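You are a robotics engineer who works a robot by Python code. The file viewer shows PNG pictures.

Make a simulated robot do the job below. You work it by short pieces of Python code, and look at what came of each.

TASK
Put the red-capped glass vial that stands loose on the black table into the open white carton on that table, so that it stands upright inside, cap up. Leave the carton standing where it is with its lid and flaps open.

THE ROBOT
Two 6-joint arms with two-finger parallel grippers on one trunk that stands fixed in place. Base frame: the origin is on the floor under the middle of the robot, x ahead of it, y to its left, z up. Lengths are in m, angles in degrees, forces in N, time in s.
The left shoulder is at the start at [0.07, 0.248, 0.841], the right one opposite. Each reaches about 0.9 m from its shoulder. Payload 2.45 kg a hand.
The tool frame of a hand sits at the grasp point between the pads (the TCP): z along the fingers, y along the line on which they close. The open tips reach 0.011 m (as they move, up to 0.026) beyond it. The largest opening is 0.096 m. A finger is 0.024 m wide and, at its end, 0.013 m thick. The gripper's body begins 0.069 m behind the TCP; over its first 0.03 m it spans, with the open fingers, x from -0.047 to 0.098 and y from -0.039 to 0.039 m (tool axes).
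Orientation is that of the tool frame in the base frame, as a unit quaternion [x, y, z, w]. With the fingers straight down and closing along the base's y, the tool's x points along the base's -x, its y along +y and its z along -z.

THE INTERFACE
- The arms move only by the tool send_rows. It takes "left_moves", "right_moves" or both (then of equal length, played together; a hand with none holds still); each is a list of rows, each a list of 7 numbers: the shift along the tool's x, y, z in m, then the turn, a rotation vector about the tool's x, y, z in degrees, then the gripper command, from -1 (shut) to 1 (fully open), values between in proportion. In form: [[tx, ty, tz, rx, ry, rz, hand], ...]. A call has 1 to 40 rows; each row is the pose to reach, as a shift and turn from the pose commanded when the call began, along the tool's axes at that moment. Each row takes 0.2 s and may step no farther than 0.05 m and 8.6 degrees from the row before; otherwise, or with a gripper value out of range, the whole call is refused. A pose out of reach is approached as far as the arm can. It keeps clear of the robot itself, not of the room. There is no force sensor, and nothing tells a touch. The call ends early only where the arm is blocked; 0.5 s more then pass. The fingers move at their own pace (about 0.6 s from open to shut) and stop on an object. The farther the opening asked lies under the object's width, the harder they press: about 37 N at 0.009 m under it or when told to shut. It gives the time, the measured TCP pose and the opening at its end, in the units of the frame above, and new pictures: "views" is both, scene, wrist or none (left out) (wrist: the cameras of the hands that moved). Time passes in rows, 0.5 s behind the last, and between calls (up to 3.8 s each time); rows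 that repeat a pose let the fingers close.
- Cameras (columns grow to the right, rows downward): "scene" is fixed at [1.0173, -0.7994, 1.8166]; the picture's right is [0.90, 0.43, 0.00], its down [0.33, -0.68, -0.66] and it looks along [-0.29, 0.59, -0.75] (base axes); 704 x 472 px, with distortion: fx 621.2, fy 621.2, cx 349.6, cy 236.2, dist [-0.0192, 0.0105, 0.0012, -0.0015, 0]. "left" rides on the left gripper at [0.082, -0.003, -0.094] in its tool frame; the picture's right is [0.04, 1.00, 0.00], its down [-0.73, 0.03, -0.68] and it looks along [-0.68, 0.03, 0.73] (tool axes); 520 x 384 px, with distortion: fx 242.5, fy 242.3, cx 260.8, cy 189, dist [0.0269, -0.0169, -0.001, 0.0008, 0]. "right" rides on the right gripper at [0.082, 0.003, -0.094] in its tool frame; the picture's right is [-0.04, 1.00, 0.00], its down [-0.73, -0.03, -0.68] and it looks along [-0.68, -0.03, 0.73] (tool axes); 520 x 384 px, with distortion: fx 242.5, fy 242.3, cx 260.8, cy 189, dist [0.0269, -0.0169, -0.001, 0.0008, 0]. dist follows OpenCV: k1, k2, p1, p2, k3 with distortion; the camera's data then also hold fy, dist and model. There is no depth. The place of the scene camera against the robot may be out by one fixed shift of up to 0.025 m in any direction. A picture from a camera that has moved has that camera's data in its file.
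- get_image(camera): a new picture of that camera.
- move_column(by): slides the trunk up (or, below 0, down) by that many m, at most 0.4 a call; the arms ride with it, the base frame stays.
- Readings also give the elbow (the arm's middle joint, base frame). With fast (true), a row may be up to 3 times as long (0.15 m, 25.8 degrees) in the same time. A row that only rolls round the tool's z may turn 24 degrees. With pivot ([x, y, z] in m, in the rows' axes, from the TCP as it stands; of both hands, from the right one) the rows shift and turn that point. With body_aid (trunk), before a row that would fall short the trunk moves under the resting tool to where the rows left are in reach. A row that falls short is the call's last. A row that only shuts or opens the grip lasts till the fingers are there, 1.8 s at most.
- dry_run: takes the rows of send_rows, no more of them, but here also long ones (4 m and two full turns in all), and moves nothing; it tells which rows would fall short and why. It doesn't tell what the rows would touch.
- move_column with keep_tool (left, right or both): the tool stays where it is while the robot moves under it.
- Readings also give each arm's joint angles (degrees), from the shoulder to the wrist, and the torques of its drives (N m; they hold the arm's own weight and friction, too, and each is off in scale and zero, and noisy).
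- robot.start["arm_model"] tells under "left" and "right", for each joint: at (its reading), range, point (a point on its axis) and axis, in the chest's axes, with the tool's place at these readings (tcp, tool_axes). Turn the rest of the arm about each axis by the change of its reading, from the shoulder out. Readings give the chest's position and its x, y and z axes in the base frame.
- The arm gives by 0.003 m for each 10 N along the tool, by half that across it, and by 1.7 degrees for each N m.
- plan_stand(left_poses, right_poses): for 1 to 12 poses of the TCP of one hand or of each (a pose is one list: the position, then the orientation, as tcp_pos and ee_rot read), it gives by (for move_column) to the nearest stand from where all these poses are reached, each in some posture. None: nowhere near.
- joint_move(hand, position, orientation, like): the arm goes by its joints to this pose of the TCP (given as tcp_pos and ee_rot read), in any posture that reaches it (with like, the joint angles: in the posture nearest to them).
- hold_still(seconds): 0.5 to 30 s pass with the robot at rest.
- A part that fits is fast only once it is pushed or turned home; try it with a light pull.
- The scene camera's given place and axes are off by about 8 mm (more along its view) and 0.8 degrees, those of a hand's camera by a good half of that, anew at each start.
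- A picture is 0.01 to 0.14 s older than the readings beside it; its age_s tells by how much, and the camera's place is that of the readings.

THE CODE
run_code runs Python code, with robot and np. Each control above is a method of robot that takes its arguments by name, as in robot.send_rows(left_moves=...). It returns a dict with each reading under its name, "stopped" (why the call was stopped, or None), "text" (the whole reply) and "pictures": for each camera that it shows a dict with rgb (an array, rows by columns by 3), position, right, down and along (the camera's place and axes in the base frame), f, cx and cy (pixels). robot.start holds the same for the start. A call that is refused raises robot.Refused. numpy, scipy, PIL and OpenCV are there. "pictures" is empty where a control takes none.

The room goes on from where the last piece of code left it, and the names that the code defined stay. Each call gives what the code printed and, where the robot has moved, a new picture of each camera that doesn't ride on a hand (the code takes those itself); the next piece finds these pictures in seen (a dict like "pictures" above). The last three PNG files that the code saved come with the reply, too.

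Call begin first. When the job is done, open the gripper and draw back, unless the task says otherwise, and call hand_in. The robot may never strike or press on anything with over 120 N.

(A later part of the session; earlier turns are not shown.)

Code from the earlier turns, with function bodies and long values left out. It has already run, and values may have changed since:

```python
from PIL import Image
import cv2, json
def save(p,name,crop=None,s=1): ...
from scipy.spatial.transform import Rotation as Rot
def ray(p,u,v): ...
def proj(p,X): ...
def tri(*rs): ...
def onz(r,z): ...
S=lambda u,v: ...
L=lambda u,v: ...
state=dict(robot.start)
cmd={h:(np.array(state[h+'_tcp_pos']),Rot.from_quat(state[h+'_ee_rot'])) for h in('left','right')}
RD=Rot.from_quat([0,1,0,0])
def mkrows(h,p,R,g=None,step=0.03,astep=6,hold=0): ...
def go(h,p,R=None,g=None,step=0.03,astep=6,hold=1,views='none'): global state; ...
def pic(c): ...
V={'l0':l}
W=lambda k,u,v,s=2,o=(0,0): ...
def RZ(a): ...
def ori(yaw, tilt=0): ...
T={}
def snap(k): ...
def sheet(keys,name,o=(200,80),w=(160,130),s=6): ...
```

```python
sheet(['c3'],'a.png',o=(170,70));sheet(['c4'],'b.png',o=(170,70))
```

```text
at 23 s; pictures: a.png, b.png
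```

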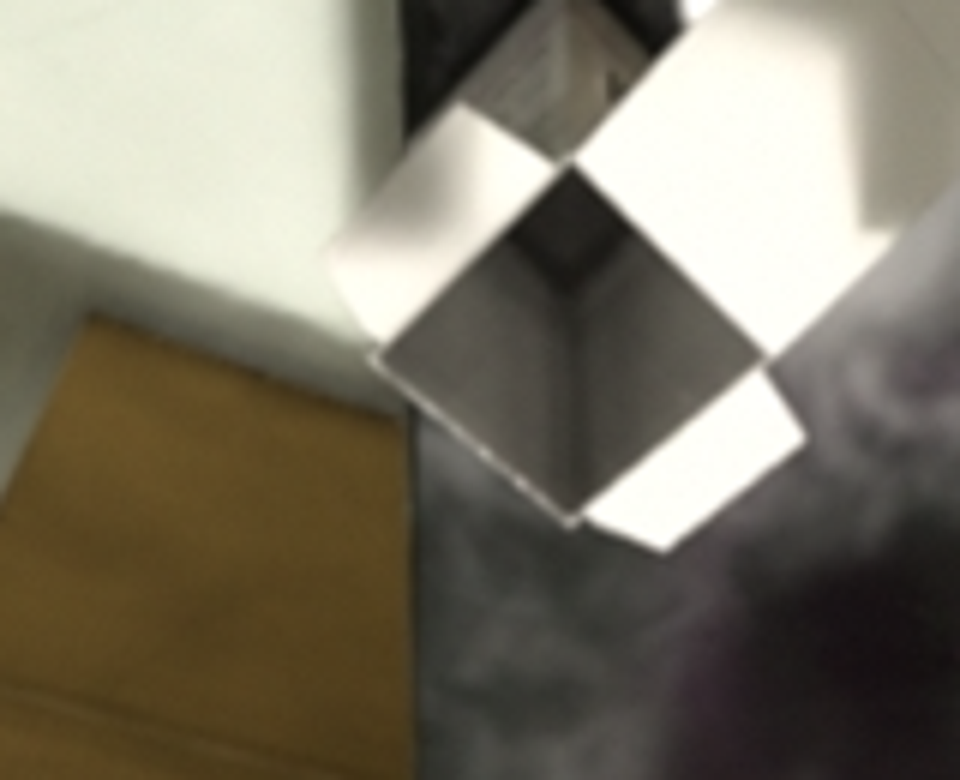

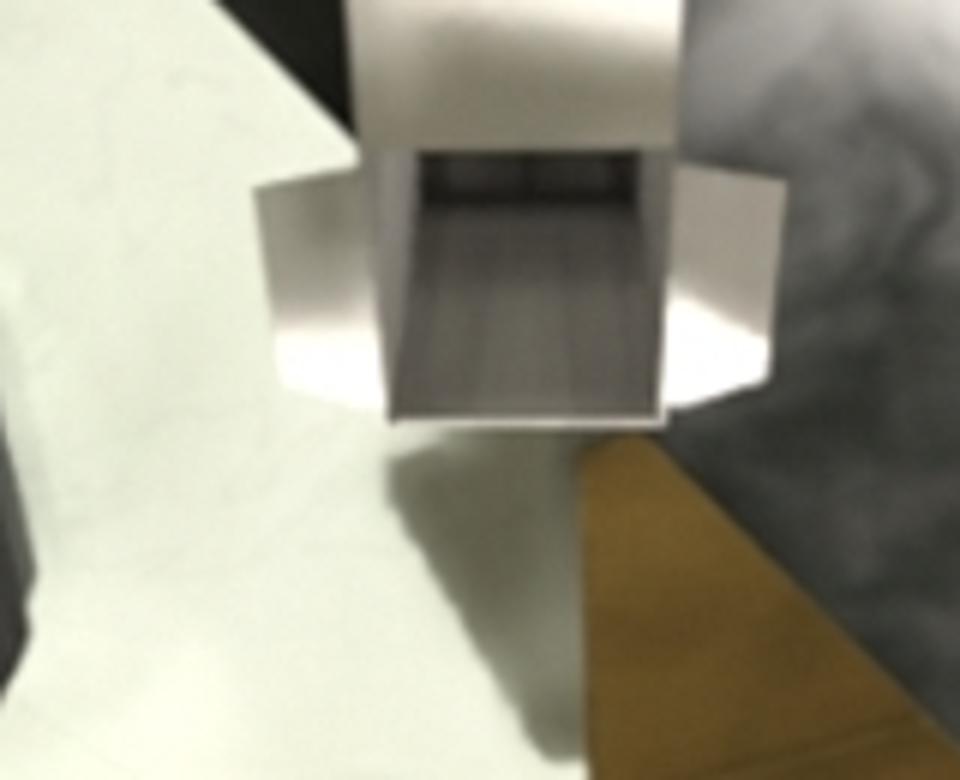

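```python
from scipy.optimize import least_squares
obs=[]
def add(k,o,s,d):
    for n,(u,v) in d.items(): obs.append((k,n,o[0]+u/s-.5,o[1]+v/s-.5))
add('c0',(200,80),6,dict(m1=(240,273),m2=(542,273),m3=(521,519),m4=(255,518),b2=(503,48),fa1=(279,161),fa2=(508,163),fb1=(298,591),fb2=(486,591)))
add('c1',(200,80),6,dict(m1=(366,267),m2=(560,440),m3=(366,596),m4=(172,449),b1=(366,43),b4=(204,212),b2=(524,205),fa1=(484,221),fa2=(624,354),fb1=(138,526),fb2=(280,631)))
add('c2',(200,80),6,dict(m1=(446,337),m4=(147,337),m3=(174,565),m2=(437,567),b1=(429,103),b4=(192,105),fa1=(549,372),fa2=(533,531),fb1=(47,377),fb2=(73,541)))
add('c3',(170,70),6,dict(m1=(373,358),m2=(571,158),m3=(770,358),m4=(570,524),fa1=(325,258),fa2=(461,100),fb2=(807,438),fb1=(665,553)))
add('c4',(170,70),6,dict(m1=(389,422),m4=(664,421),m2=(361,150),m3=(679,149),fa2=(254,188),fa1=(281,383),fb2=(787,181),fb1=(769,379)))
def redblob(p,near,rad=25):
    im=p['rgb'].astype(float); m=((im[...,0]>1.8*im[...,1])&(im[...,0]>1.8*im[...,2])&(im[...,0]>70)).astype(np.uint8)
    n,lab,st,c=cv2.connectedComponentsWithStats(m)
    i=1+np.argmin(np.linalg.norm(c[1:]-near,axis=1)+1000*(st[1:,4]<15)); return c[i],st[i]
for k in ['l0','l1','l2','c0','c1']:
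    c,st=redblob(V[k],proj(V[k],[0.7026,0.2359,0.51])[0]); obs.append((k,'cap',*c)); print(k,c,st)
add('l0',(0,0),2,dict(m1=(423,283),m2=(471,282),m3=(474,322),m4=(430,322)))
add('l1',(0,0),2,dict(m1=(648,209),m2=(698,208),m3=(686,257),m4=(638,258)))
add('l2',(0,0),2,dict(m1=(785,42),m2=(848,42),m3=(820,118),m4=(759,117)))
def corr(p,x,e=None):
    A=np.c_[p['right'],p['down'],p['along']]
    U,_,Vt=np.linalg.svd(A);A=U@Vt
    pos=np.array(p['position'])+A@x[:3]; A=A@Rot.from_rotvec(x[3:6]).as_matrix()
    if e is not None: pos=pos+e[:3]; A=Rot.from_rotvec(e[3:]).as_matrix()@A
    q=dict(p); q.update(position=pos,right=A[:,0],down=A[:,1],along=A[:,2]); return q
def BA(obs):
    names=sorted({o[1] for o in obs}); keys=sorted({o[0] for o in obs})
    X0=np.array([tri(*[ray(V[k],u,v) for k,m,u,v in obs if m==n])[0] for n in names])
    def f(z):
        x=z[:6];E=z[6:6+6*len(keys)].reshape(-1,6);X=z[6+6*len(keys):].reshape(-1,3)
        C={k:corr(V[k],x,E[i]) for i,k in enumerate(keys)}
        r=[(proj(C[k],X[names.index(n)])[0]-(u,v))/0.5 for k,n,u,v in obs]
        return np.r_[np.ravel(r),x[:3]/0.003,x[3:]/0.008,(E[:,:3]/0.0004).ravel(),(E[:,3:]/0.0015).ravel()]
    s=least_squares(f,np.r_[np.zeros(6+6*len(keys)),X0.ravel()],x_scale=0.001,loss='soft_l1')
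    cov=np.linalg.inv(s.jac.T@s.jac)
    print('rms px',np.sqrt(np.mean(s.fun[:2*len(obs)]**2))*.5,'handeye',s.x[:3],np.degrees(s.x[3:6]),'sd',np.sqrt(np.diag(cov))[:3],np.degrees(np.sqrt(np.diag(cov))[3:6]))
    return s.x[:6],dict(zip(names,s.x[6+6*len(keys):].reshape(-1,3)))
HE,PT=BA(obs)
for n in PT: print(n,PT[n])
print('centre',np.mean([PT['m%d'%i] for i in (1,2,3,4)],0),[np.linalg.norm(PT['m%d'%i]-PT['m%d'%(i%4+1)]) for i in (1,2,3,4)])
```

```text
l0 [172.7727 219.6909] [167 215  13  10 110]
l1 [248.4737 199.3684] [242 195  14  10 114]
l2 [281.5427 160.5793] [274 154  16  14 164]
c0 [166.5045 257.0318] [157 251  20  13 220]
c1 [ 30.6784 179.7732] [ 14 169  34  23 538]
rms px 0.3291498082348119 handeye [0.0031 0.0003 0.0004] [0.111  0.5321 0.0301] sd [0.0007 0.0022 0.0023] [0.1786 0.1966 0.1994]
b1 [0.5136 0.3359 0.4527]
b2 [0.5117 0.3716 0.4534]
b4 [0.5495 0.3369 0.4552]
cap [0.7032 0.2435 0.5093]
fa1 [0.5013 0.3411 0.5201]
fa2 [0.5    0.366  0.5197]
fb1 [0.5626 0.3439 0.5199]
fb2 [0.5612 0.3694 0.5202]
m1 [0.5144 0.3364 0.5208]
m2 [0.5127 0.3709 0.5204]
m3 [0.5482 0.3727 0.5204]
m4 [0.5497 0.3379 0.5205]
centre [0.5313 0.3545 0.5205] [np.float64(0.03454385597696481), np.float64(0.03550901897963078), np.float64(0.03475104489504994), np.float64(0.03536053317032794)]
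at 23 s; pictures: none, as the robot has not moved
```

```python
Rg=ori(43,40); zt=Rg.apply([0,0,1]); print(zt)
vial=np.array([0.7032,0.2435,0.495])
go('left',[0.54,0.22,0.63],ori(20,10))
pre=vial-0.15*zt; print(pre)
print(robot.dry_run(left_moves=mkrows('left',pre,Rg)+mkrows('left',vial,Rg,step=1,astep=90))['text'])
```

```text
[ 0.4701  0.4384 -0.766 ]
left at [0.5389 0.2173 0.6299] err [-0.0011 -0.0027 -0.0001] rot err [ 0.12  0.   -0.21] w 0.0961 t 25.1
[0.6327 0.1777 0.6099]
left hand would fall short: row 3, 4, 5, 6, 7, 8 (row 3: the arm would meet the robot's body; short by 0.005 m and 2.0 degrees; another posture of the arm reaches the last pose; with body_aid the robot looks for a place from which the rows are in reach)
at 25 s; pictures: scene
```

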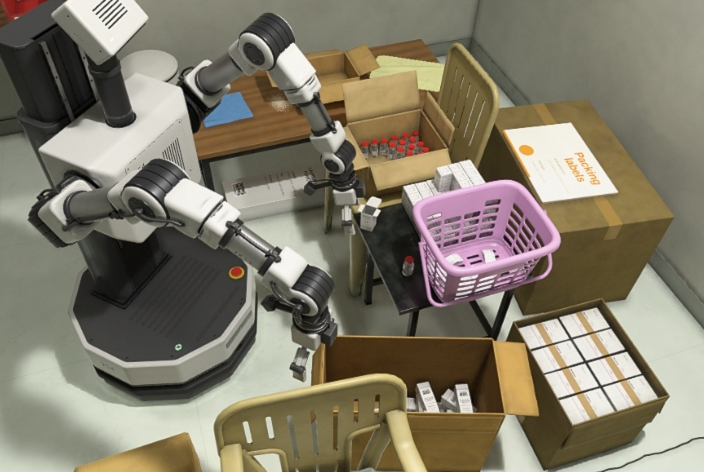

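```python
for yaw in (15,20,25,30,35):
  for tilt in (40,45):
    Rg=ori(yaw,tilt); zt=Rg.apply([0,0,1]); pre=vial-0.10*zt
    print(yaw,tilt,robot.dry_run(left_moves=mkrows('left',pre,Rg)+mkrows('left',vial,Rg,step=1,astep=90))['text'][:150])
```

```text
15 40 left hand would fall short: row 3, 4, 5, 6, 7 (row 3: the arm can't take that pose from this posture; short by 0.015 m and 4.0 degrees; another postur
15 45 left hand would fall short: row 2, 3, 4, 5, 6, 7 (row 2: the arm can't take that pose from this posture; short by 0.005 m and 1.0 degrees; another pos
20 40 left hand would fall short: row 3, 4, 5 (row 3: the arm can't take that pose from this posture; short by 0.021 m and 5.0 degrees; another posture of t
20 45 left hand would fall short: row 2, 3, 4, 5, 6, 7 (row 2: the arm can't take that pose from this posture; short by 0.005 m and 1.0 degrees; another pos
25 40 every row is in reach
25 45 left hand would fall short: row 3, 4, 5, 6 (row 3: the arm can't take that pose from this posture; short by 0.018 m and 5.0 degrees; another posture o
30 40 every row is in reach
30 45 every row is in reach
35 40 every row is in reach
35 45 left hand would fall short: row 5, 6, 7 (row 5: the arm would meet the robot's body; short by 0.008 m and 2.0 degrees; another posture of the arm reac
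at 25 s; pictures: scene
```

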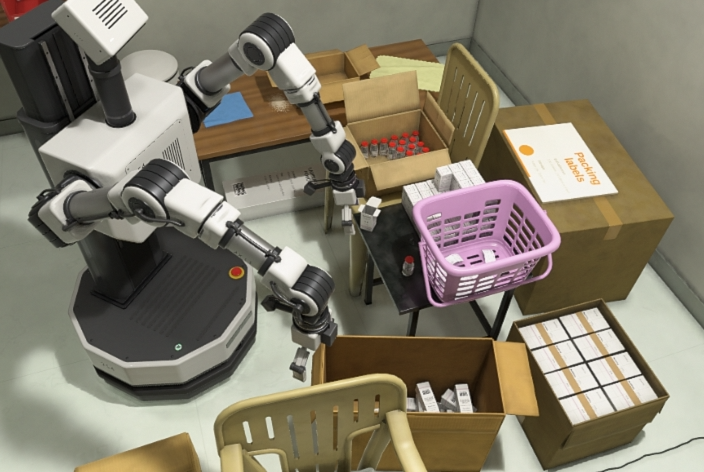

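```python
AM=robot.start['arm_model']['left']
def fk(q,cz=0.84):
    R=np.eye(3);t=np.zeros(3);pts=[]
    for i in range(7):
        a=np.array(AM['axis'][i]);p=np.array(AM['point'][i])
        pts.append(R@p+t)
        if i==2: continue
        Ri=Rot.from_rotvec(a/np.linalg.norm(a)*np.radians(q[i]-AM['at'][i])).as_matrix()
        t=t+R@(p-Ri@p);R=R@Ri
    c=np.array([0.004,0,cz]);C=Rot.from_euler('y',0.0044).as_matrix()
    return C@(R@AM['tcp']+t)+c,Rot.from_matrix(C@R@np.array(AM['tool_axes']).T),np.array(pts)@C.T+c
def ik(p,R,q0,cz=0.84):
    def f(z):
        q=np.insert(z,2,0);a,b,_=fk(q,cz);return np.r_[a-p,0.2*(b*R.inv()).as_rotvec()]
    s=least_squares(f,np.delete(np.array(q0,float),2));return np.insert(s.x,2,0),np.linalg.norm(s.fun)
q=state['left_joint angles'];print(q,fk(q)[0],state['left_tcp_pos'])
for cz in (0.84,0.74,0.66):
    print('cz',cz); qq=q
    for n,p,R in [('now',cmd['left'][0],cmd['left'][1]),('pre',vial-0.12*ori(28,42).apply([0,0,1]),ori(28,42)),('grasp',vial,ori(28,42)),('set',[0.61,0.29,0.495],ori(28,42)),('top',[0.61,0.29,0.525],ori(0)),('carton',[0.531,0.354,0.60],ori(0)),('carton',[0.531,0.354,0.54],ori(0))]:
        qq,e=ik(np.array(p),R,qq,cz);print(' ',n,qq.round(0),round(e,4),'elbow',fk(qq,cz)[2][3])
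```

```text
[139.1, -8.6, 0.0, 112.9, 6.8, -16.7, 19.6] [0.5381 0.2179 0.6327] [0.5389, 0.2173, 0.6299]
cz 0.84
  now [139.  -8.   0. 112.   6. -17.  20.] 0.0 elbow [0.3407 0.1951 1.0985]
  pre [125. -20.   0. 107.  56.  22. -11.] 0.0 elbow [0.3773 0.1209 1.0201]
  grasp [108.  -9.   0.  85.  60.  25. -27.] 0.0 elbow [0.4336 0.1874 0.9242]
  set [113.  -4.   0. 107.  34.  37.  -2.] 0.0 elbow [0.4288 0.2202 0.9557]
  top [117.   6.   0.  85.  -5. -32.  -1.] 0.0 elbow [0.4194 0.2839 0.9796]
  carton [133.  19.   0. 104. -26. -30.   9.] 0.0 elbow [0.3509 0.3688 1.0619]
  carton [125.  18.   0. 102. -27. -24.  10.] 0.0 elbow [0.3805 0.3652 1.0206]
cz 0.74
  now [151.  -8.   0. 110.   5. -31.  20.] 0.0 elbow [0.2806 0.1971 1.0497]
  pre [139. -21.   0. 109.  80.  14. -37.] 0.0 elbow [0.3234 0.1152 0.9873]
  grasp [121. -10.   0.  92.  73.  20. -40.] 0.0 elbow [0.4033 0.1816 0.9058]
  set [128.  -5.   0. 114.  39.  30.  -9.] 0.0 elbow [0.3865 0.2167 0.9443]
  top [128.   6.   0.  88.  -5. -41.  -0.] 0.0 elbow [0.3837 0.2853 0.9475]
  carton [145.  19.   0. 103. -23. -43.   6.] 0.0 elbow [0.2988 0.3673 1.0158]
  carton [138.  19.   0. 105. -25. -35.   8.] 0.0 elbow [0.33   0.3694 0.9857]
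cz 0.66
  now [158.  -7.   0. 105.   4. -44.  21.] 0.0 elbow [0.2385 0.2014 0.995 ]
  pre [149. -20.   0. 108. -54. -13.  94.] 0.0 elbow [0.2791 0.1186 0.9472]
  grasp [131. -10.   0.  94. -85. -18. 117.] 0.0 elbow [0.3702 0.1797 0.8795]
  set [ 139.   -5.    0.  116. -128.  -22.  157.] 0.0 elbow [0.3391 0.2154 0.9235]
  top [ 136.    6.    0.   86. -185.   50.  179.] 0.0 elbow [0.3522 0.2847 0.9087]
  carton [ 153.   17.    0.   99. -199.   54.  183.] 0.0 elbow [0.2617 0.3597 0.9656]
  carton [ 147.   18.    0.  103. -202.   45.  186.] 0.0 elbow [0.2889 0.3658 0.9444]
at 25 s; pictures: none, as the robot has not moved
```

```python
def jmove(p,R,like,check=True):
    global state
    r=robot.joint_move(hand='left',position=[float(x) for x in p],orientation=[float(x) for x in R.as_quat()],like=[float(x) for x in like])
    state=r; cmd['left']=(np.array(p,float),R)
    print(r['stopped'],r['left_tcp_pos'],r['left_joint angles'],(Rot.from_quat(r['left_ee_rot'])*R.inv()).as_rotvec(degrees=True))
def jpath(q0,q1):
    for t in np.linspace(0,1,6): print('  ',fk(np.array(q0)*(1-t)+np.array(q1)*t)[0])
p1=np.array([0.585,0.215,0.61]);R1=ori(22,42)
q1,e=ik(p1,R1,[125,-15,0,107,45,22,-11]);print(q1,e);jpath(state['left_joint angles'],q1)
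jmove(p1,R1,q1)
state=robot.hold_still(seconds=0.5)
snap('v0');save(V['v0'],'a.png',s=2)
```

```text
[132.3476 -19.8184   0.     119.7226  30.7042  25.6397   8.9056] 7.479273671540613e-08
   [0.5381 0.2179 0.6327]
   [0.551  0.2106 0.6223]
   [0.5625 0.207  0.6146]
   [0.5723 0.2068 0.6099]
   [0.5799 0.2097 0.6083]
   [0.585 0.215 0.61 ]
Traceback (most recent call last):
  File "code13", line 11, in <module>
    jmove(p1,R1,q1)
    ~~~~~^^^^^^^^^^
  File "code13", line 4, in jmove
    r=robot.joint_move(hand='left',position=[float(x) for x in p],orientation=[float(x) for x in R.as_quat()],like=[float(x) for x in like])
Refused: it found no way there; nothing moved
at 25 s; pictures: scene
```

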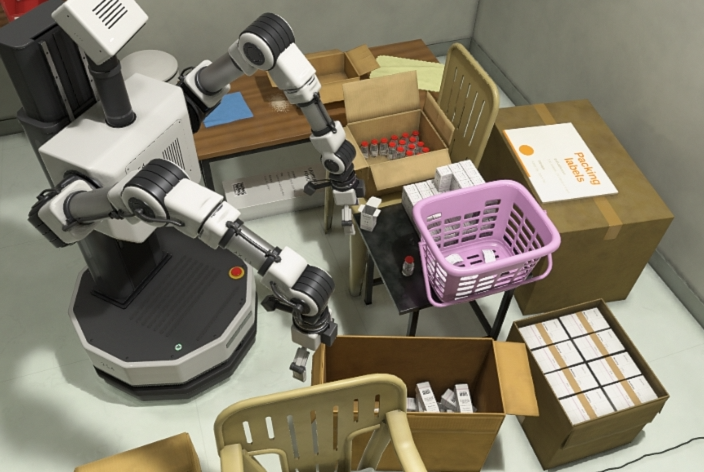

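```python
p1=np.array([0.60,0.245,0.595]);R1=ori(16,42)
q1,e=ik(p1,R1,[125,-15,0,107,45,22,-11]);print(q1,e);jpath(state['left_joint angles'],q1)
jmove(p1,R1,q1)
state=robot.hold_still(seconds=0.5)
snap('v0');save(V['v0'],'a.png',s=2)
```

```text
[128.7416  -9.1513   0.     118.4071  21.5553  30.6311   2.6014] 4.233103872181946e-09
   [0.5381 0.2179 0.6327]
   [0.5546 0.2174 0.6191]
   [0.5695 0.22   0.6086]
   [0.5823 0.2257 0.6011]
   [0.5926 0.2342 0.5966]
   [0.6   0.245 0.595]
None [0.6007, 0.246, 0.5957] [129.2, -9.4, 0.0, 119.2, 21.2, 31.2, 3.0] [ 0.1112 -0.1259 -0.1984]
at 27 s; pictures: scene, a.png
```

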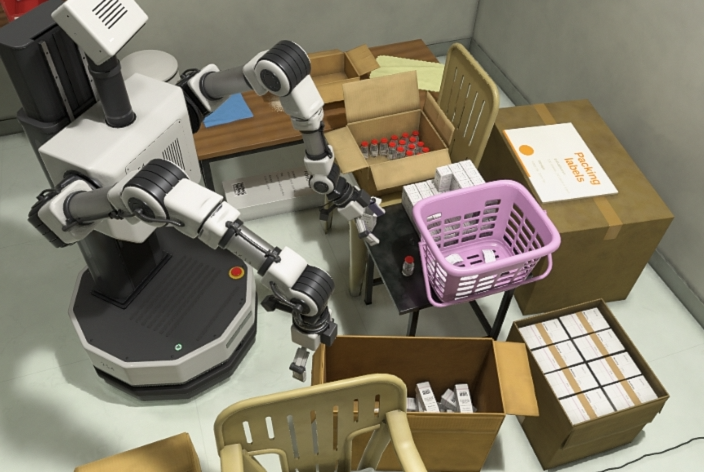

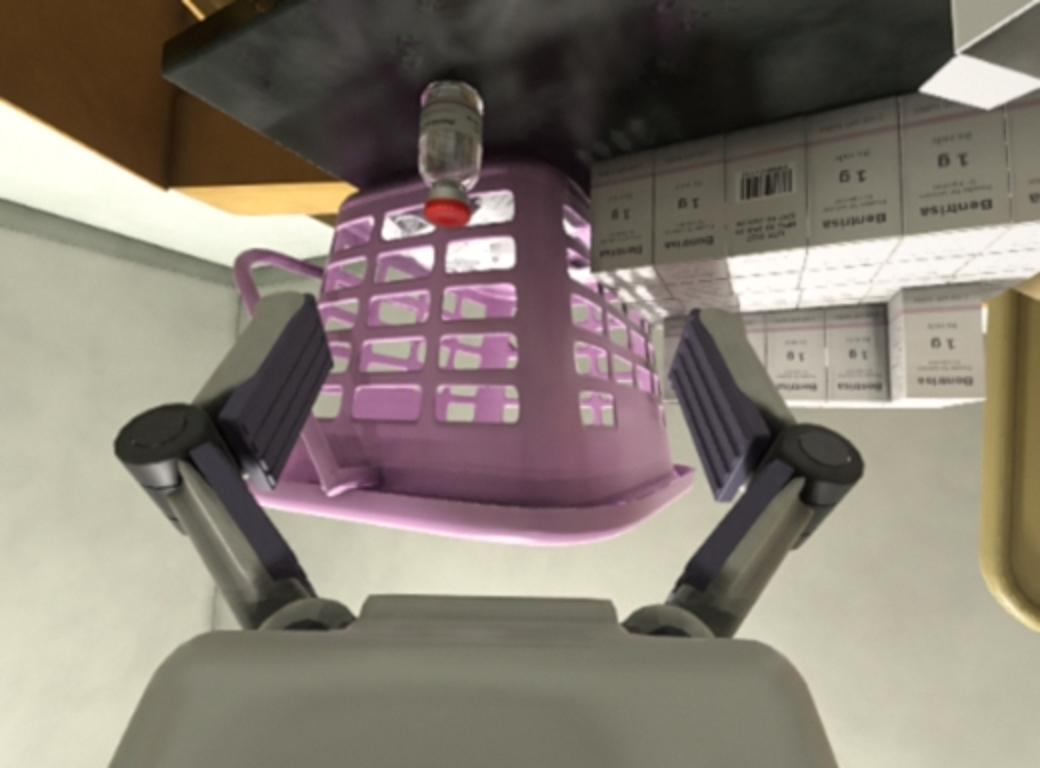

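```python
C=lambda k: corr(V[k],HE)
Wc=lambda k,u,v,s=2,o=(0,0): ray(C(k),o[0]+u/s-.5,o[1]+v/s-.5)
for n,a,b in [('r2',(480,254),(590,358)),('r3',(479,302),(592,378)),('r4',(479,351),(596,400)),('r5',(478,403),(602,425)),('c2r4',(393,354),(540,406)),('c2r5',(386,402),(540,428)),('pivot',(332,489),(507,488)),('tablecorner',(163,76),(417,301))]:
    print(n,tri(Wc('v0',*a),Wc('l2',*b)))
print('cap',tri(Wc('v0',447,212),Wc('l2',564,322),Wc('c1',62,360)))
print('stack',tri(Wc('v0',592,165),Wc('c0',481,472),Wc('c2',44,167)),tri(Wc('v0',592,270),Wc('c0',480,553)))
for z in (0.645,0.655,0.665):
    print(z,'v0 rim',[onz(Wc('v0',*uv),z)[:2] for uv in [(640,528),(600,541),(550,545),(450,534),(350,521)]])
    print('  l2 rim',[onz(Wc('l2',*uv),z)[:2] for uv in [(690,450),(650,452),(620,460),(520,498),(425,555)]])
save(V['v0'],'a.png',(185,30,265,125),10)
```

```text
r2 (array([0.7314, 0.2676, 0.5188]), [0.0005842107088879136, 0.0005842107088880721])
r3 (array([0.729 , 0.2666, 0.5459]), [0.0012960846820842956, 0.0012960846820843552])
r4 (array([0.7265, 0.2666, 0.5726]), [0.0016182870051254965, 0.0016182870051255887])
r5 (array([0.7236, 0.2666, 0.5999]), [0.0012198864610852935, 0.0012198864610853258])
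c2r4 (array([0.7307, 0.2245, 0.5765]), [0.0005989815125332805, 0.0005989815125332739])
c2r5 (array([0.7274, 0.2227, 0.6009]), [8.590364050243677e-05, 8.59036405024112e-05])
pivot (array([0.7373, 0.2005, 0.6438]), [0.0005827928548312126, 0.0005827928548312286])
tablecorner (array([0.7204, 0.1201, 0.462 ]), [0.0022024331219521786, 0.0022024331219520623])
cap (array([0.7006, 0.2437, 0.5115]), [0.0014116730577590697, 0.001051761839950409, 0.0011767696923686076])
stack (array([0.7262, 0.3318, 0.4585]), [0.0004605215296546475, 0.0006238141624051975, 0.0003167992275783108]) (array([0.7297, 0.3346, 0.5198]), [0.0003816982932693368, 0.00038169829326923163])
0.645 v0 rim [array([0.6306, 0.3052]), array([0.6164, 0.2826]), array([0.6151, 0.2659]), array([0.6351, 0.2401]), array([0.6623, 0.21  ])]
  l2 rim [array([0.694 , 0.3063]), array([0.6967, 0.2835]), array([0.7048, 0.2674]), array([0.7464, 0.2097]), array([0.8232, 0.1417])]
0.655 v0 rim [array([0.6738, 0.3318]), array([0.6556, 0.3028]), array([0.6539, 0.2812]), array([0.6796, 0.248 ]), array([0.7146, 0.2093])]
  l2 rim [array([0.6819, 0.3003]), array([0.6845, 0.2788]), array([0.6922, 0.2636]), array([0.7315, 0.2091]), array([0.804 , 0.1448])]
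0.665 v0 rim [array([0.717 , 0.3584]), array([0.6947, 0.3229]), array([0.6927, 0.2965]), array([0.7241, 0.256 ]), array([0.767 , 0.2086])]
  l2 rim [array([0.6699, 0.2943]), array([0.6723, 0.2741]), array([0.6796, 0.2597]), array([0.7165, 0.2084]), array([0.7848, 0.148 ])]
at 27 s; pictures: a.png
```

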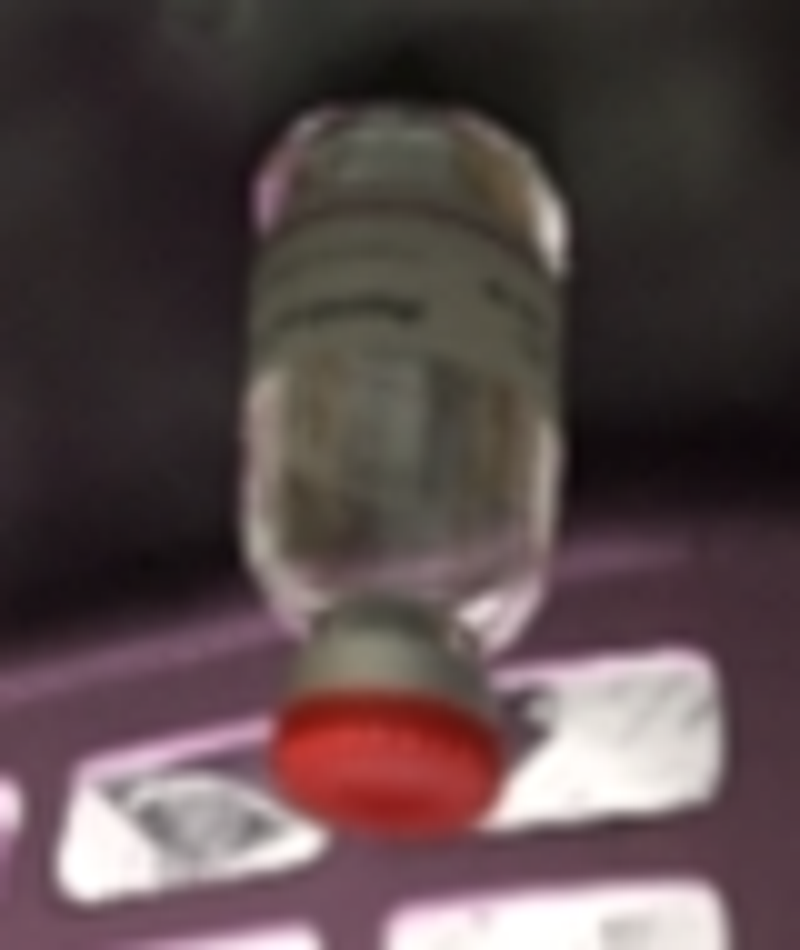

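```python
def gw(w): return float(np.clip(2*w/0.096-1,-1,1))
def toolcam(k,he=None):
    c=corr(V[k],HE if he is None else he);p,R=T[k];q=dict(c)
    q.update(position=R.inv().apply(c['position']-p),right=R.inv().apply(c['right']),down=R.inv().apply(c['down']),along=R.inv().apply(c['along']));return q
TC=toolcam('v0');print({k:TC[k] for k in('position','right','down','along')})
def onax(r,i,val):
    o,d=r;return o+d*(val-o[i])/d[i]
for n,uv,y in [('R tip near',(693,311),.048),('R tip far',(670,368),.048),('R base near',(770,438),.048),('R base far',(722,500),.048),('L tip near',(312,296),-.048),('L tip far',(333,362),-.048),('L base far',(272,488),-.048)]:
    print(n,onax(ray(TC,uv[0]/2-.5,uv[1]/2-.5),1,y))
for w,k in ((0.046,'g46'),(0.02,'g20')):
    go('left',cmd['left'][0],g=gw(w),hold=4);snap(k)
sheet(['g46'],'a.png',o=(170,110),w=(180,150));sheet(['g20'],'b.png',o=(170,110),w=(180,150))
go('left',cmd['left'][0],g=gw(0.046),hold=4)
```

```text
{'position': array([ 0.0823,  0.0022, -0.0963]), 'right': array([ 0.0467,  0.9989, -0.0076]), 'down': array([-0.7359,  0.0293, -0.6764]), 'along': array([-0.6754,  0.0372,  0.7365])}
R tip near [0.0156 0.048  0.0029]
R tip far [-0.0048  0.048   0.0049]
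R base near [ 0.0202  0.048  -0.0418]
R base far [-0.0027  0.048  -0.0391]
L tip near [ 0.0107 -0.048   0.011 ]
L tip far [-0.0126 -0.048   0.0121]
L base far [-0.0101 -0.048  -0.0334]
left at [0.6015 0.2449 0.5943] err [ 0.0015 -0.0001 -0.0007] rot err [ 0.26  0.04 -0.02] w 0.0455 t 28.8
left at [0.6014 0.2444 0.5935] err [ 0.0014 -0.0006 -0.0015] rot err [ 0.14  0.14 -0.06] w 0.0193 t 30.2
left at [0.5987 0.2457 0.5944] err [-0.0013  0.0007 -0.0006] rot err [ 0.17  0.25 -0.16] w 0.0455 t 31.6
at 32 s; pictures: scene, a.png, b.png
```

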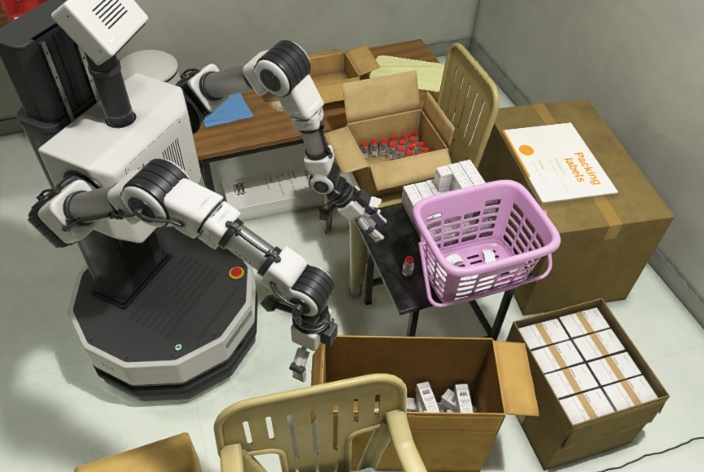

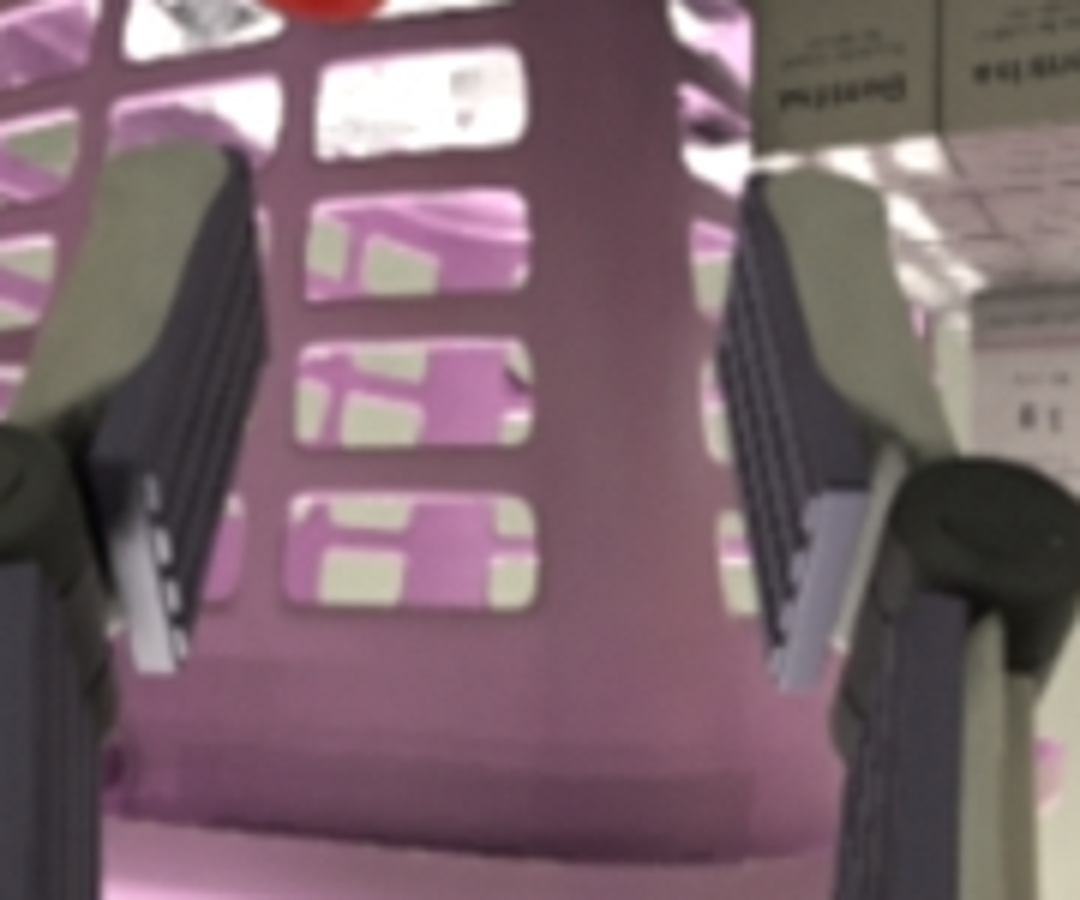

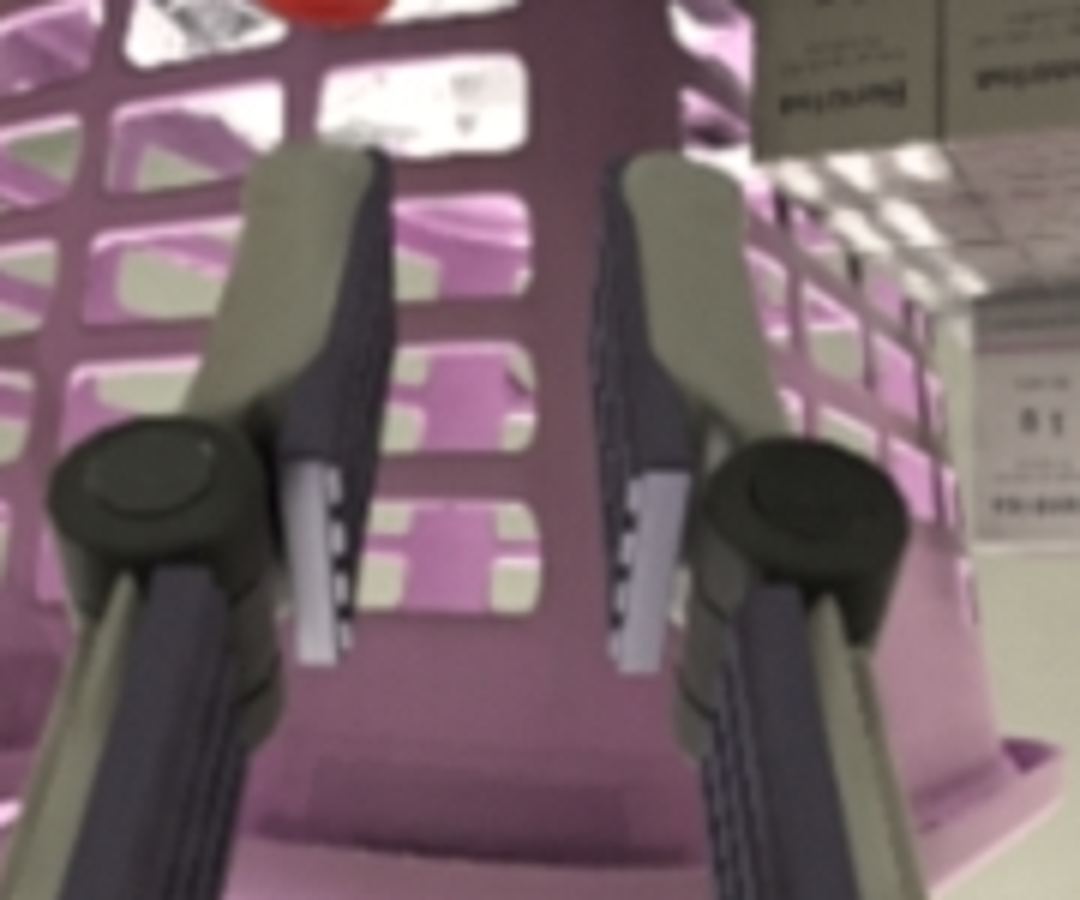

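```python
fobs=[]
for w,pairs in ((0.0455,[((243,155),(750,176)),((270,350),(718,365)),((145,477),(815,495)),((187,660),(775,675))]),(0.0193,[((388,155),(608,162)),((397,335),(590,345)),((335,462),(635,475)),((352,655),(613,662))])):
    for a,b in pairs: fobs.append((w,(170+a[0]/6-.5,110+a[1]/6-.5),(170+b[0]/6-.5,110+b[1]/6-.5)))
TC0=toolcam('v0',np.zeros(6))
def BA2(obs):
    names=sorted({o[1] for o in obs}); keys=sorted({o[0] for o in obs})
    X0=np.array([tri(*[ray(V[k],u,v) for k,m,u,v in obs if m==n])[0] for n in names])
    nk=6+6*len(keys);nx=nk+3*len(names)
    def f(z):
        x=z[:6];E=z[6:nk].reshape(-1,6);X=z[nk:nx].reshape(-1,3);F=z[nx:].reshape(-1,3)
        C={k:corr(V[k],x,E[i]) for i,k in enumerate(keys)}
        r=[(proj(C[k],X[names.index(n)])[0]-(u,v))/0.4 for k,n,u,v in obs]
        tc=corr(TC0,x);rf=[]
        for (w,a,b),ff in zip(fobs,F):
            rf+=list(((proj(tc,[ff*[1,-1,1],ff])-[a,b])/0.7).ravel())+[(ff[1]-w/2)/0.0005]
        rf+=[(F[i,0]+F[i+1,0])/2/0.0007 for i in range(0,8,2)]+[(F[i,2]-F[i+1,2])/0.0005 for i in range(0,8,2)]
        return np.r_[np.ravel(r),rf,x[:3]/0.003,x[3:]/0.008,(E[:,:3]/0.0007).ravel(),(E[:,3:]/0.002).ravel()]
    F0=np.array([[[.01,w/2,.024],[-.01,w/2,.024],[.01,w/2,-.02],[-.01,w/2,-.02]] for w in(.0455,.0193)])
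    s=least_squares(f,np.r_[np.zeros(nk),X0.ravel(),F0.ravel()],x_scale=0.001,loss='soft_l1')
    cov=np.linalg.inv(s.jac.T@s.jac)
    print('rms px',np.sqrt(np.mean(s.fun[:2*len(obs)]**2))*.4,'handeye',s.x[:3],np.degrees(s.x[3:6]),'sd',np.sqrt(np.diag(cov))[:3],np.degrees(np.sqrt(np.diag(cov))[3:6]))
    print(s.x[nx:].reshape(-1,3))
    return s.x[:6],dict(zip(names,s.x[nk:nx].reshape(-1,3)))
c,st=redblob(V['v0'],(223,106));obs.append(('v0','cap',*c))
add('v0',(0,0),2,dict(m4=(957,55),fb1=(919,89),fb2=(988,108)))
HE,PT=BA2(obs)
for n in PT: print(n,PT[n])
print('centre',np.mean([PT['m%d'%i] for i in (1,2,3,4)],0))
```

```text
rms px 0.31954575360151133 handeye [ 0.0013  0.0042 -0.0003] [0.2996 0.5567 0.0308] sd [0.0004 0.0015 0.001 ] [0.2103 0.1694 0.1616]
[[ 0.0111  0.023   0.0178]
 [-0.0109  0.0227  0.0178]
 [ 0.0103  0.0234 -0.0244]
 [-0.0093  0.0232 -0.0244]
 [ 0.0106  0.0101  0.02  ]
 [-0.0104  0.0098  0.02  ]
 [ 0.0105  0.0106 -0.0228]
 [-0.0101  0.0104 -0.0228]]
b1 [0.514  0.3348 0.4586]
b2 [0.5121 0.3698 0.4596]
b4 [0.5494 0.3356 0.4613]
cap [0.7025 0.2434 0.5138]
fa1 [0.502  0.3399 0.5255]
fa2 [0.5007 0.3644 0.5251]
fb1 [0.5622 0.3428 0.5251]
fb2 [0.5609 0.3678 0.5252]
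m1 [0.5149 0.3353 0.5262]
m2 [0.5132 0.3694 0.5258]
m3 [0.5482 0.371  0.5257]
m4 [0.5498 0.3368 0.526 ]
centre [0.5315 0.3531 0.5259]
at 32 s; pictures: none, as the robot has not moved
```

```python
Rg=ori(28,42);zt=Rg.apply([0,0,1])
vx=np.array([0.7025,0.2434,0.492])
pg=vx-0.008*zt; pre=pg-0.06*zt;print(pg,pre)
print(ik(pre,Rg,state['left_joint angles']),ik(pg,Rg,state['left_joint angles']))
d=robot.dry_run(left_moves=mkrows('left',pre,Rg)+mkrows('left',pg,Rg,step=1,astep=90))['text'];print(d)
if 'every row' in d:
    go('left',pre,Rg,step=0.015,astep=3,hold=3);snap('v1');save(V['v1'],'a.png',s=2);print(state['left_joint angles'])
    save(pic('scene'),'b.png',(300,150,480,330),5)
```

```text
[0.6978 0.2409 0.4979] [0.6623 0.222  0.5425]
(array([117.3227, -14.4369,   0.    ,  98.137 ,  56.5131,  24.7698,
       -17.1991]), np.float64(2.184743151646785e-08)) (array([108.6135,  -9.7069,   0.    ,  86.7486,  59.4289,  24.9658,
       -25.5209]), np.float64(4.461001605992961e-09))
every row is in reach
left at [0.6612 0.221  0.5432] err [-0.0011 -0.001   0.0007] rot err [ 0.15  0.28 -0.15] w 0.0455 t 33.5
[117.8, -14.7, 0.0, 98.7, 56.5, 24.7, -17.1]
at 34 s; pictures: scene, a.png, b.png
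```

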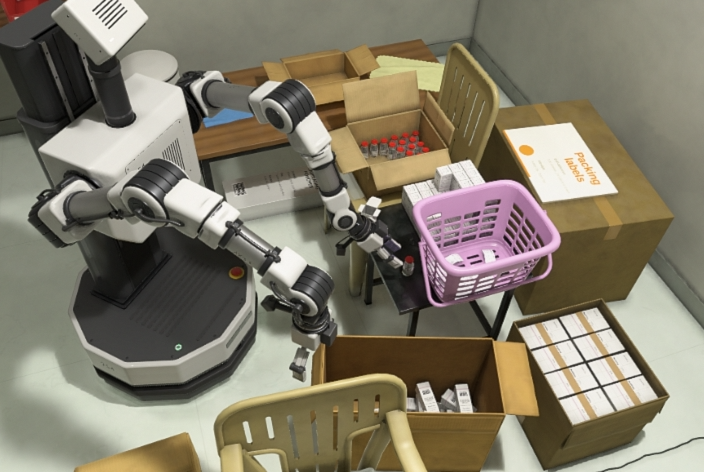

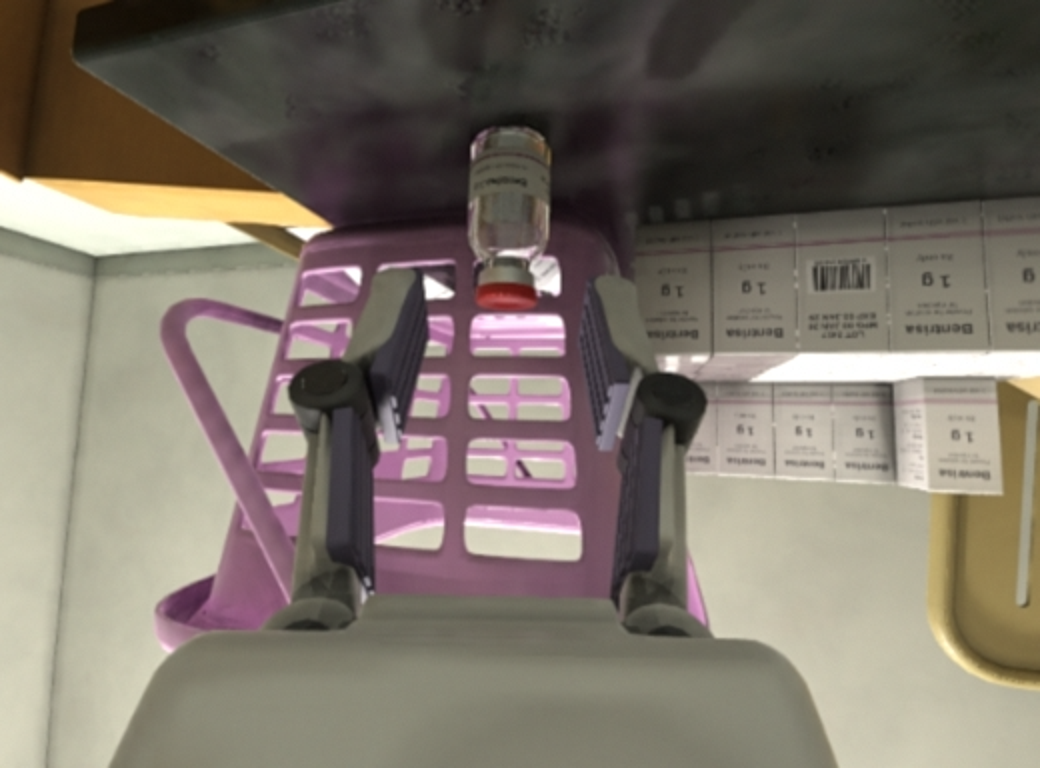

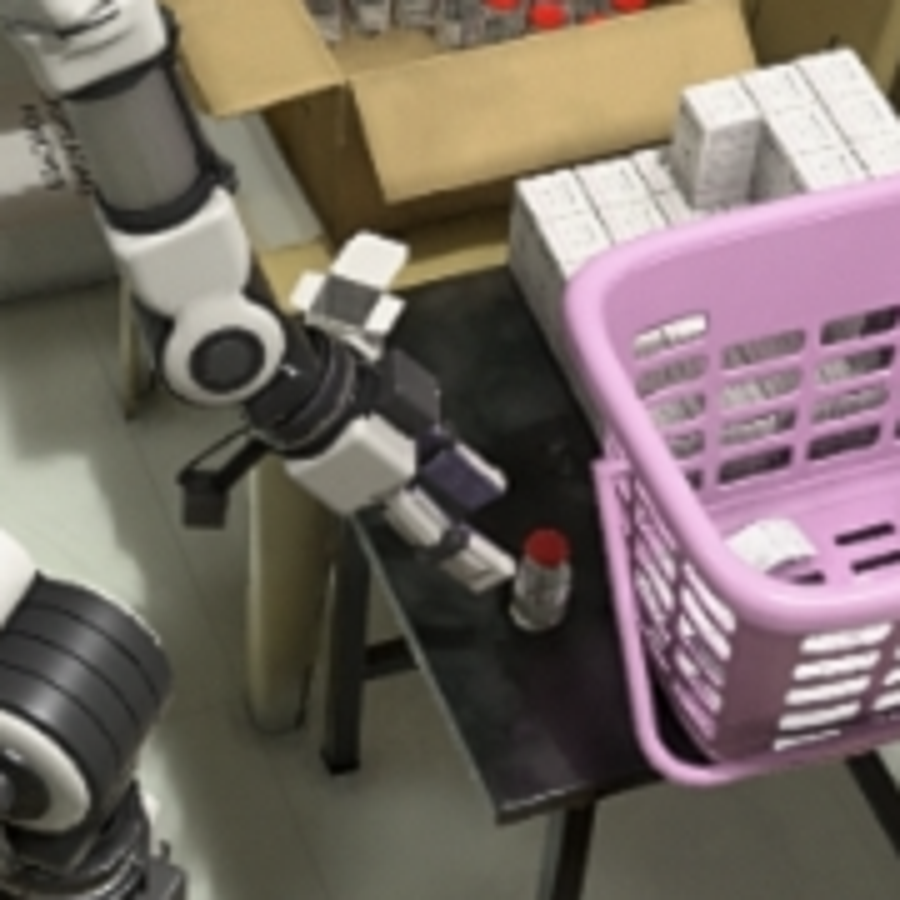

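```python
c,st=redblob(V['v1'],(253,147));obs.append(('v1','cap',*c));print(c,st)
add('v1',(0,0),2,dict(s2=(517,329),s3=(519,396),s4=(521,461),s5=(522,533),sk=(636,224)))
add('v0',(0,0),2,dict(s2=(480,254),s3=(479,302),s4=(479,351),s5=(478,403),sk=(592,165)))
add('l2',(0,0),2,dict(s2=(590,358),s3=(592,378),s4=(596,400),s5=(602,425)))
add('c0',(0,0),2,dict(sk=(481,472)));add('c2',(0,0),2,dict(sk=(44,167)))
HE,PT=BA2(obs)
for n in PT: print(n,PT[n])
print('centre',np.mean([PT['m%d'%i] for i in (1,2,3,4)],0))
def circ(c,r,n=48,R=None):
    a=np.linspace(0,2*np.pi,n);X=np.c_[r*np.cos(a),r*np.sin(a),0*a]
    return (X if R is None else R.apply(X))+c
def over(k,polys,name,box,s=8,cam=None):
    cam=C(k) if cam is None else cam
    im=np.array(Image.fromarray(V[k]['rgb']).crop(box).resize(((box[2]-box[0])*s,(box[3]-box[1])*s),Image.BICUBIC))
    for X in polys:
        uv=(proj(cam,X)+.5-box[:2])*s
        cv2.polylines(im,[np.round(uv*16).astype(np.int32)],False,(0,255,0),1,cv2.LINE_AA,4)
    Image.fromarray(im).save(name)
cp=PT['cap'];zt0=np.mean([PT[n][2] for n in('b1','b2','b4')])
over('v1',[circ(cp+[0,0,.0017],.0105),circ(cp-[0,0,.0017],.0105),circ([cp[0],cp[1],zt0],.014),circ([cp[0],cp[1],zt0+.036],.014)],'a.png',(205,50,305,165),9)
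```

```text
[252.6022 147.9076] [238 142  31  13 357]
rms px 0.3431047688792702 handeye [ 0.0015  0.0038 -0.0006] [0.3076 0.4462 0.1257] sd [0.0004 0.0014 0.001 ] [0.1754 0.1593 0.1616]
[[ 0.0113  0.0231  0.0186]
 [-0.0109  0.0228  0.0186]
 [ 0.0105  0.0235 -0.0239]
 [-0.0093  0.0233 -0.0239]
 [ 0.0107  0.0101  0.0209]
 [-0.0104  0.0099  0.0209]
 [ 0.0106  0.0106 -0.0222]
 [-0.0101  0.0105 -0.0222]]
b1 [0.514  0.3345 0.4568]
b2 [0.5123 0.37   0.4577]
b4 [0.5498 0.3354 0.4592]
cap [0.702  0.2425 0.5134]
fa1 [0.5019 0.3398 0.5242]
fa2 [0.5007 0.3645 0.5238]
fb1 [0.5626 0.3425 0.5239]
fb2 [0.5613 0.3677 0.524 ]
m1 [0.5149 0.3352 0.5249]
m2 [0.5133 0.3694 0.5245]
m3 [0.5486 0.371  0.5244]
m4 [0.5501 0.3365 0.5247]
s2 [0.7359 0.2661 0.5173]
s3 [0.7313 0.2651 0.5468]
s4 [0.7287 0.2652 0.5737]
s5 [0.7255 0.2647 0.6018]
sk [0.7305 0.3308 0.457 ]
centre [0.5317 0.353  0.5246]
at 34 s; pictures: a.png
```

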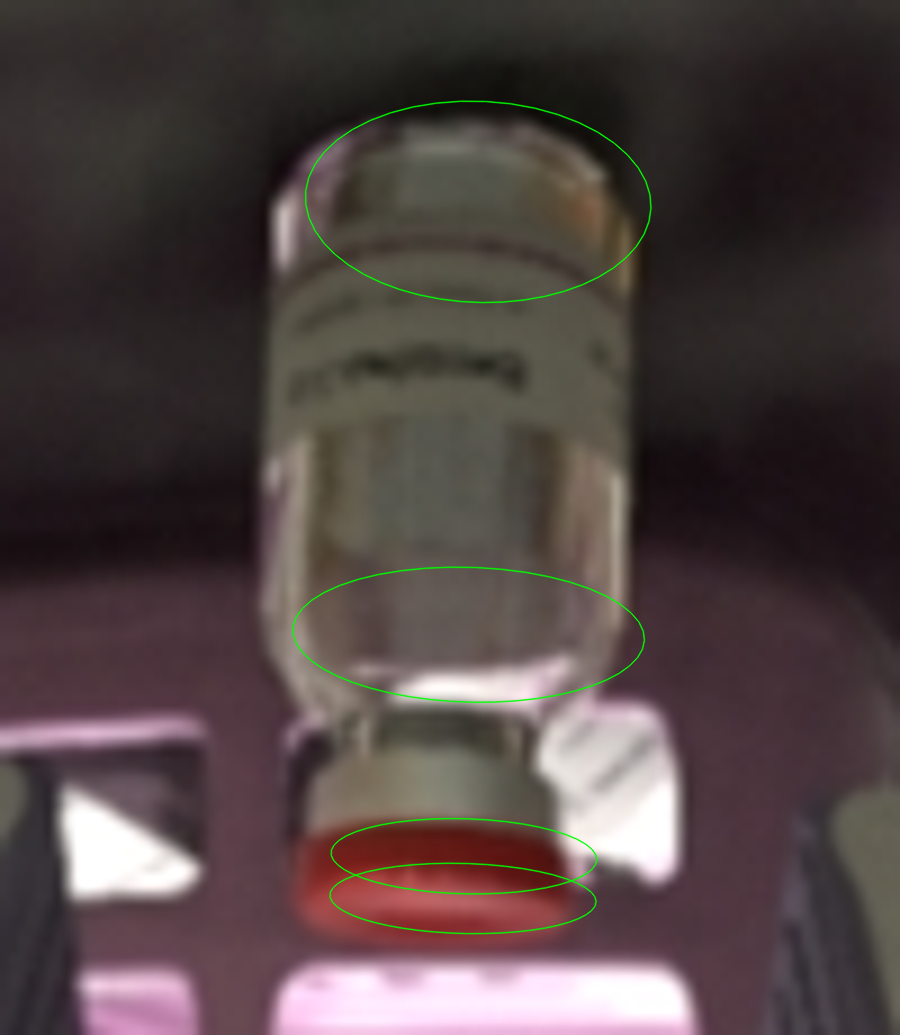

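```python
TC=corr(TC0,HE)
def captool(k,near):
    c,st=redblob(V[k],near);o,d=ray(C(k),*c);X=o+d*np.dot(PT['cap']-o,d)
    return X,T[k][1].inv().apply(X-T[k][0]),c,st
X,Xt,c,st=captool('v1',(253,147));print(X,Xt)
yl=Rg.apply([0,1,0])
pg=np.array([0.702,0.2425,0.491])-0.008*zt
pg=pg+yl*(np.dot(cmd['left'][0]-pg,yl)+Xt[1]);print(pg)
go('left',pg-0.028*zt,Rg,step=0.01,hold=3);snap('v2');save(V['v2'],'a.png',s=2)
print(captool('v2',(252,180)))
save(pic('scene'),'b.png',(330,170,470,310),6)
```

```text
[0.7032 0.2405 0.514 ] [-0.015  -0.0026  0.0526]
[0.6982 0.2382 0.4969]
left at [0.6822 0.2289 0.5172] err [ 0.0005 -0.0005 -0.0006] rot err [ 0.19  0.13 -0.14] w 0.0455 t 35.0
(array([0.7039, 0.2392, 0.5145]), array([-0.0161, -0.0011,  0.0181]), array([252.7841, 176.8239]), array([239, 173,  35,   8, 176], dtype=int32))
at 35 s; pictures: scene, a.png, b.png
```

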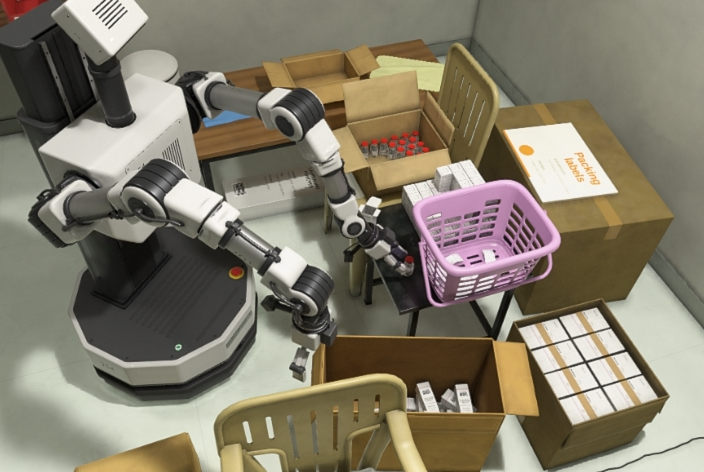

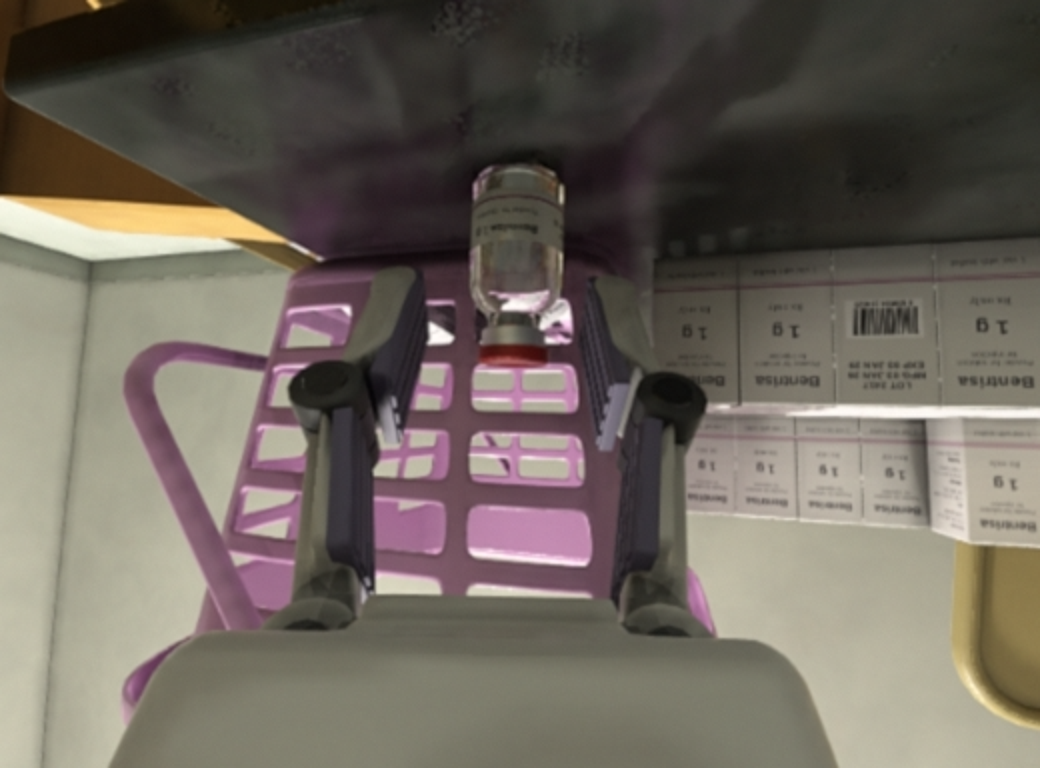

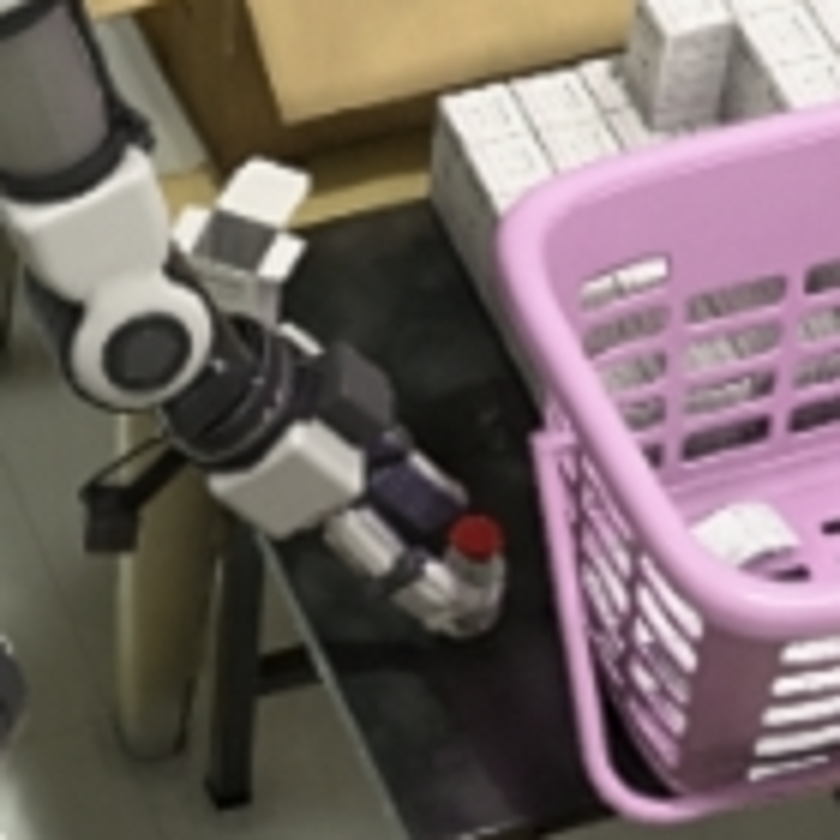

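```python
pg=pg+yl*0.0008
go('left',pg,Rg,step=0.007,hold=3);snap('v3');save(V['v3'],'a.png',(150,70,370,260),5)
save(pic('scene'),'b.png',(330,170,470,310),6)
```

```text
left at [0.6973 0.2389 0.4979] err [-0.0005 -0.      0.001 ] rot err [ 0.18  0.17 -0.16] w 0.0455 t 36.7
at 37 s; pictures: scene, a.png, b.png
```

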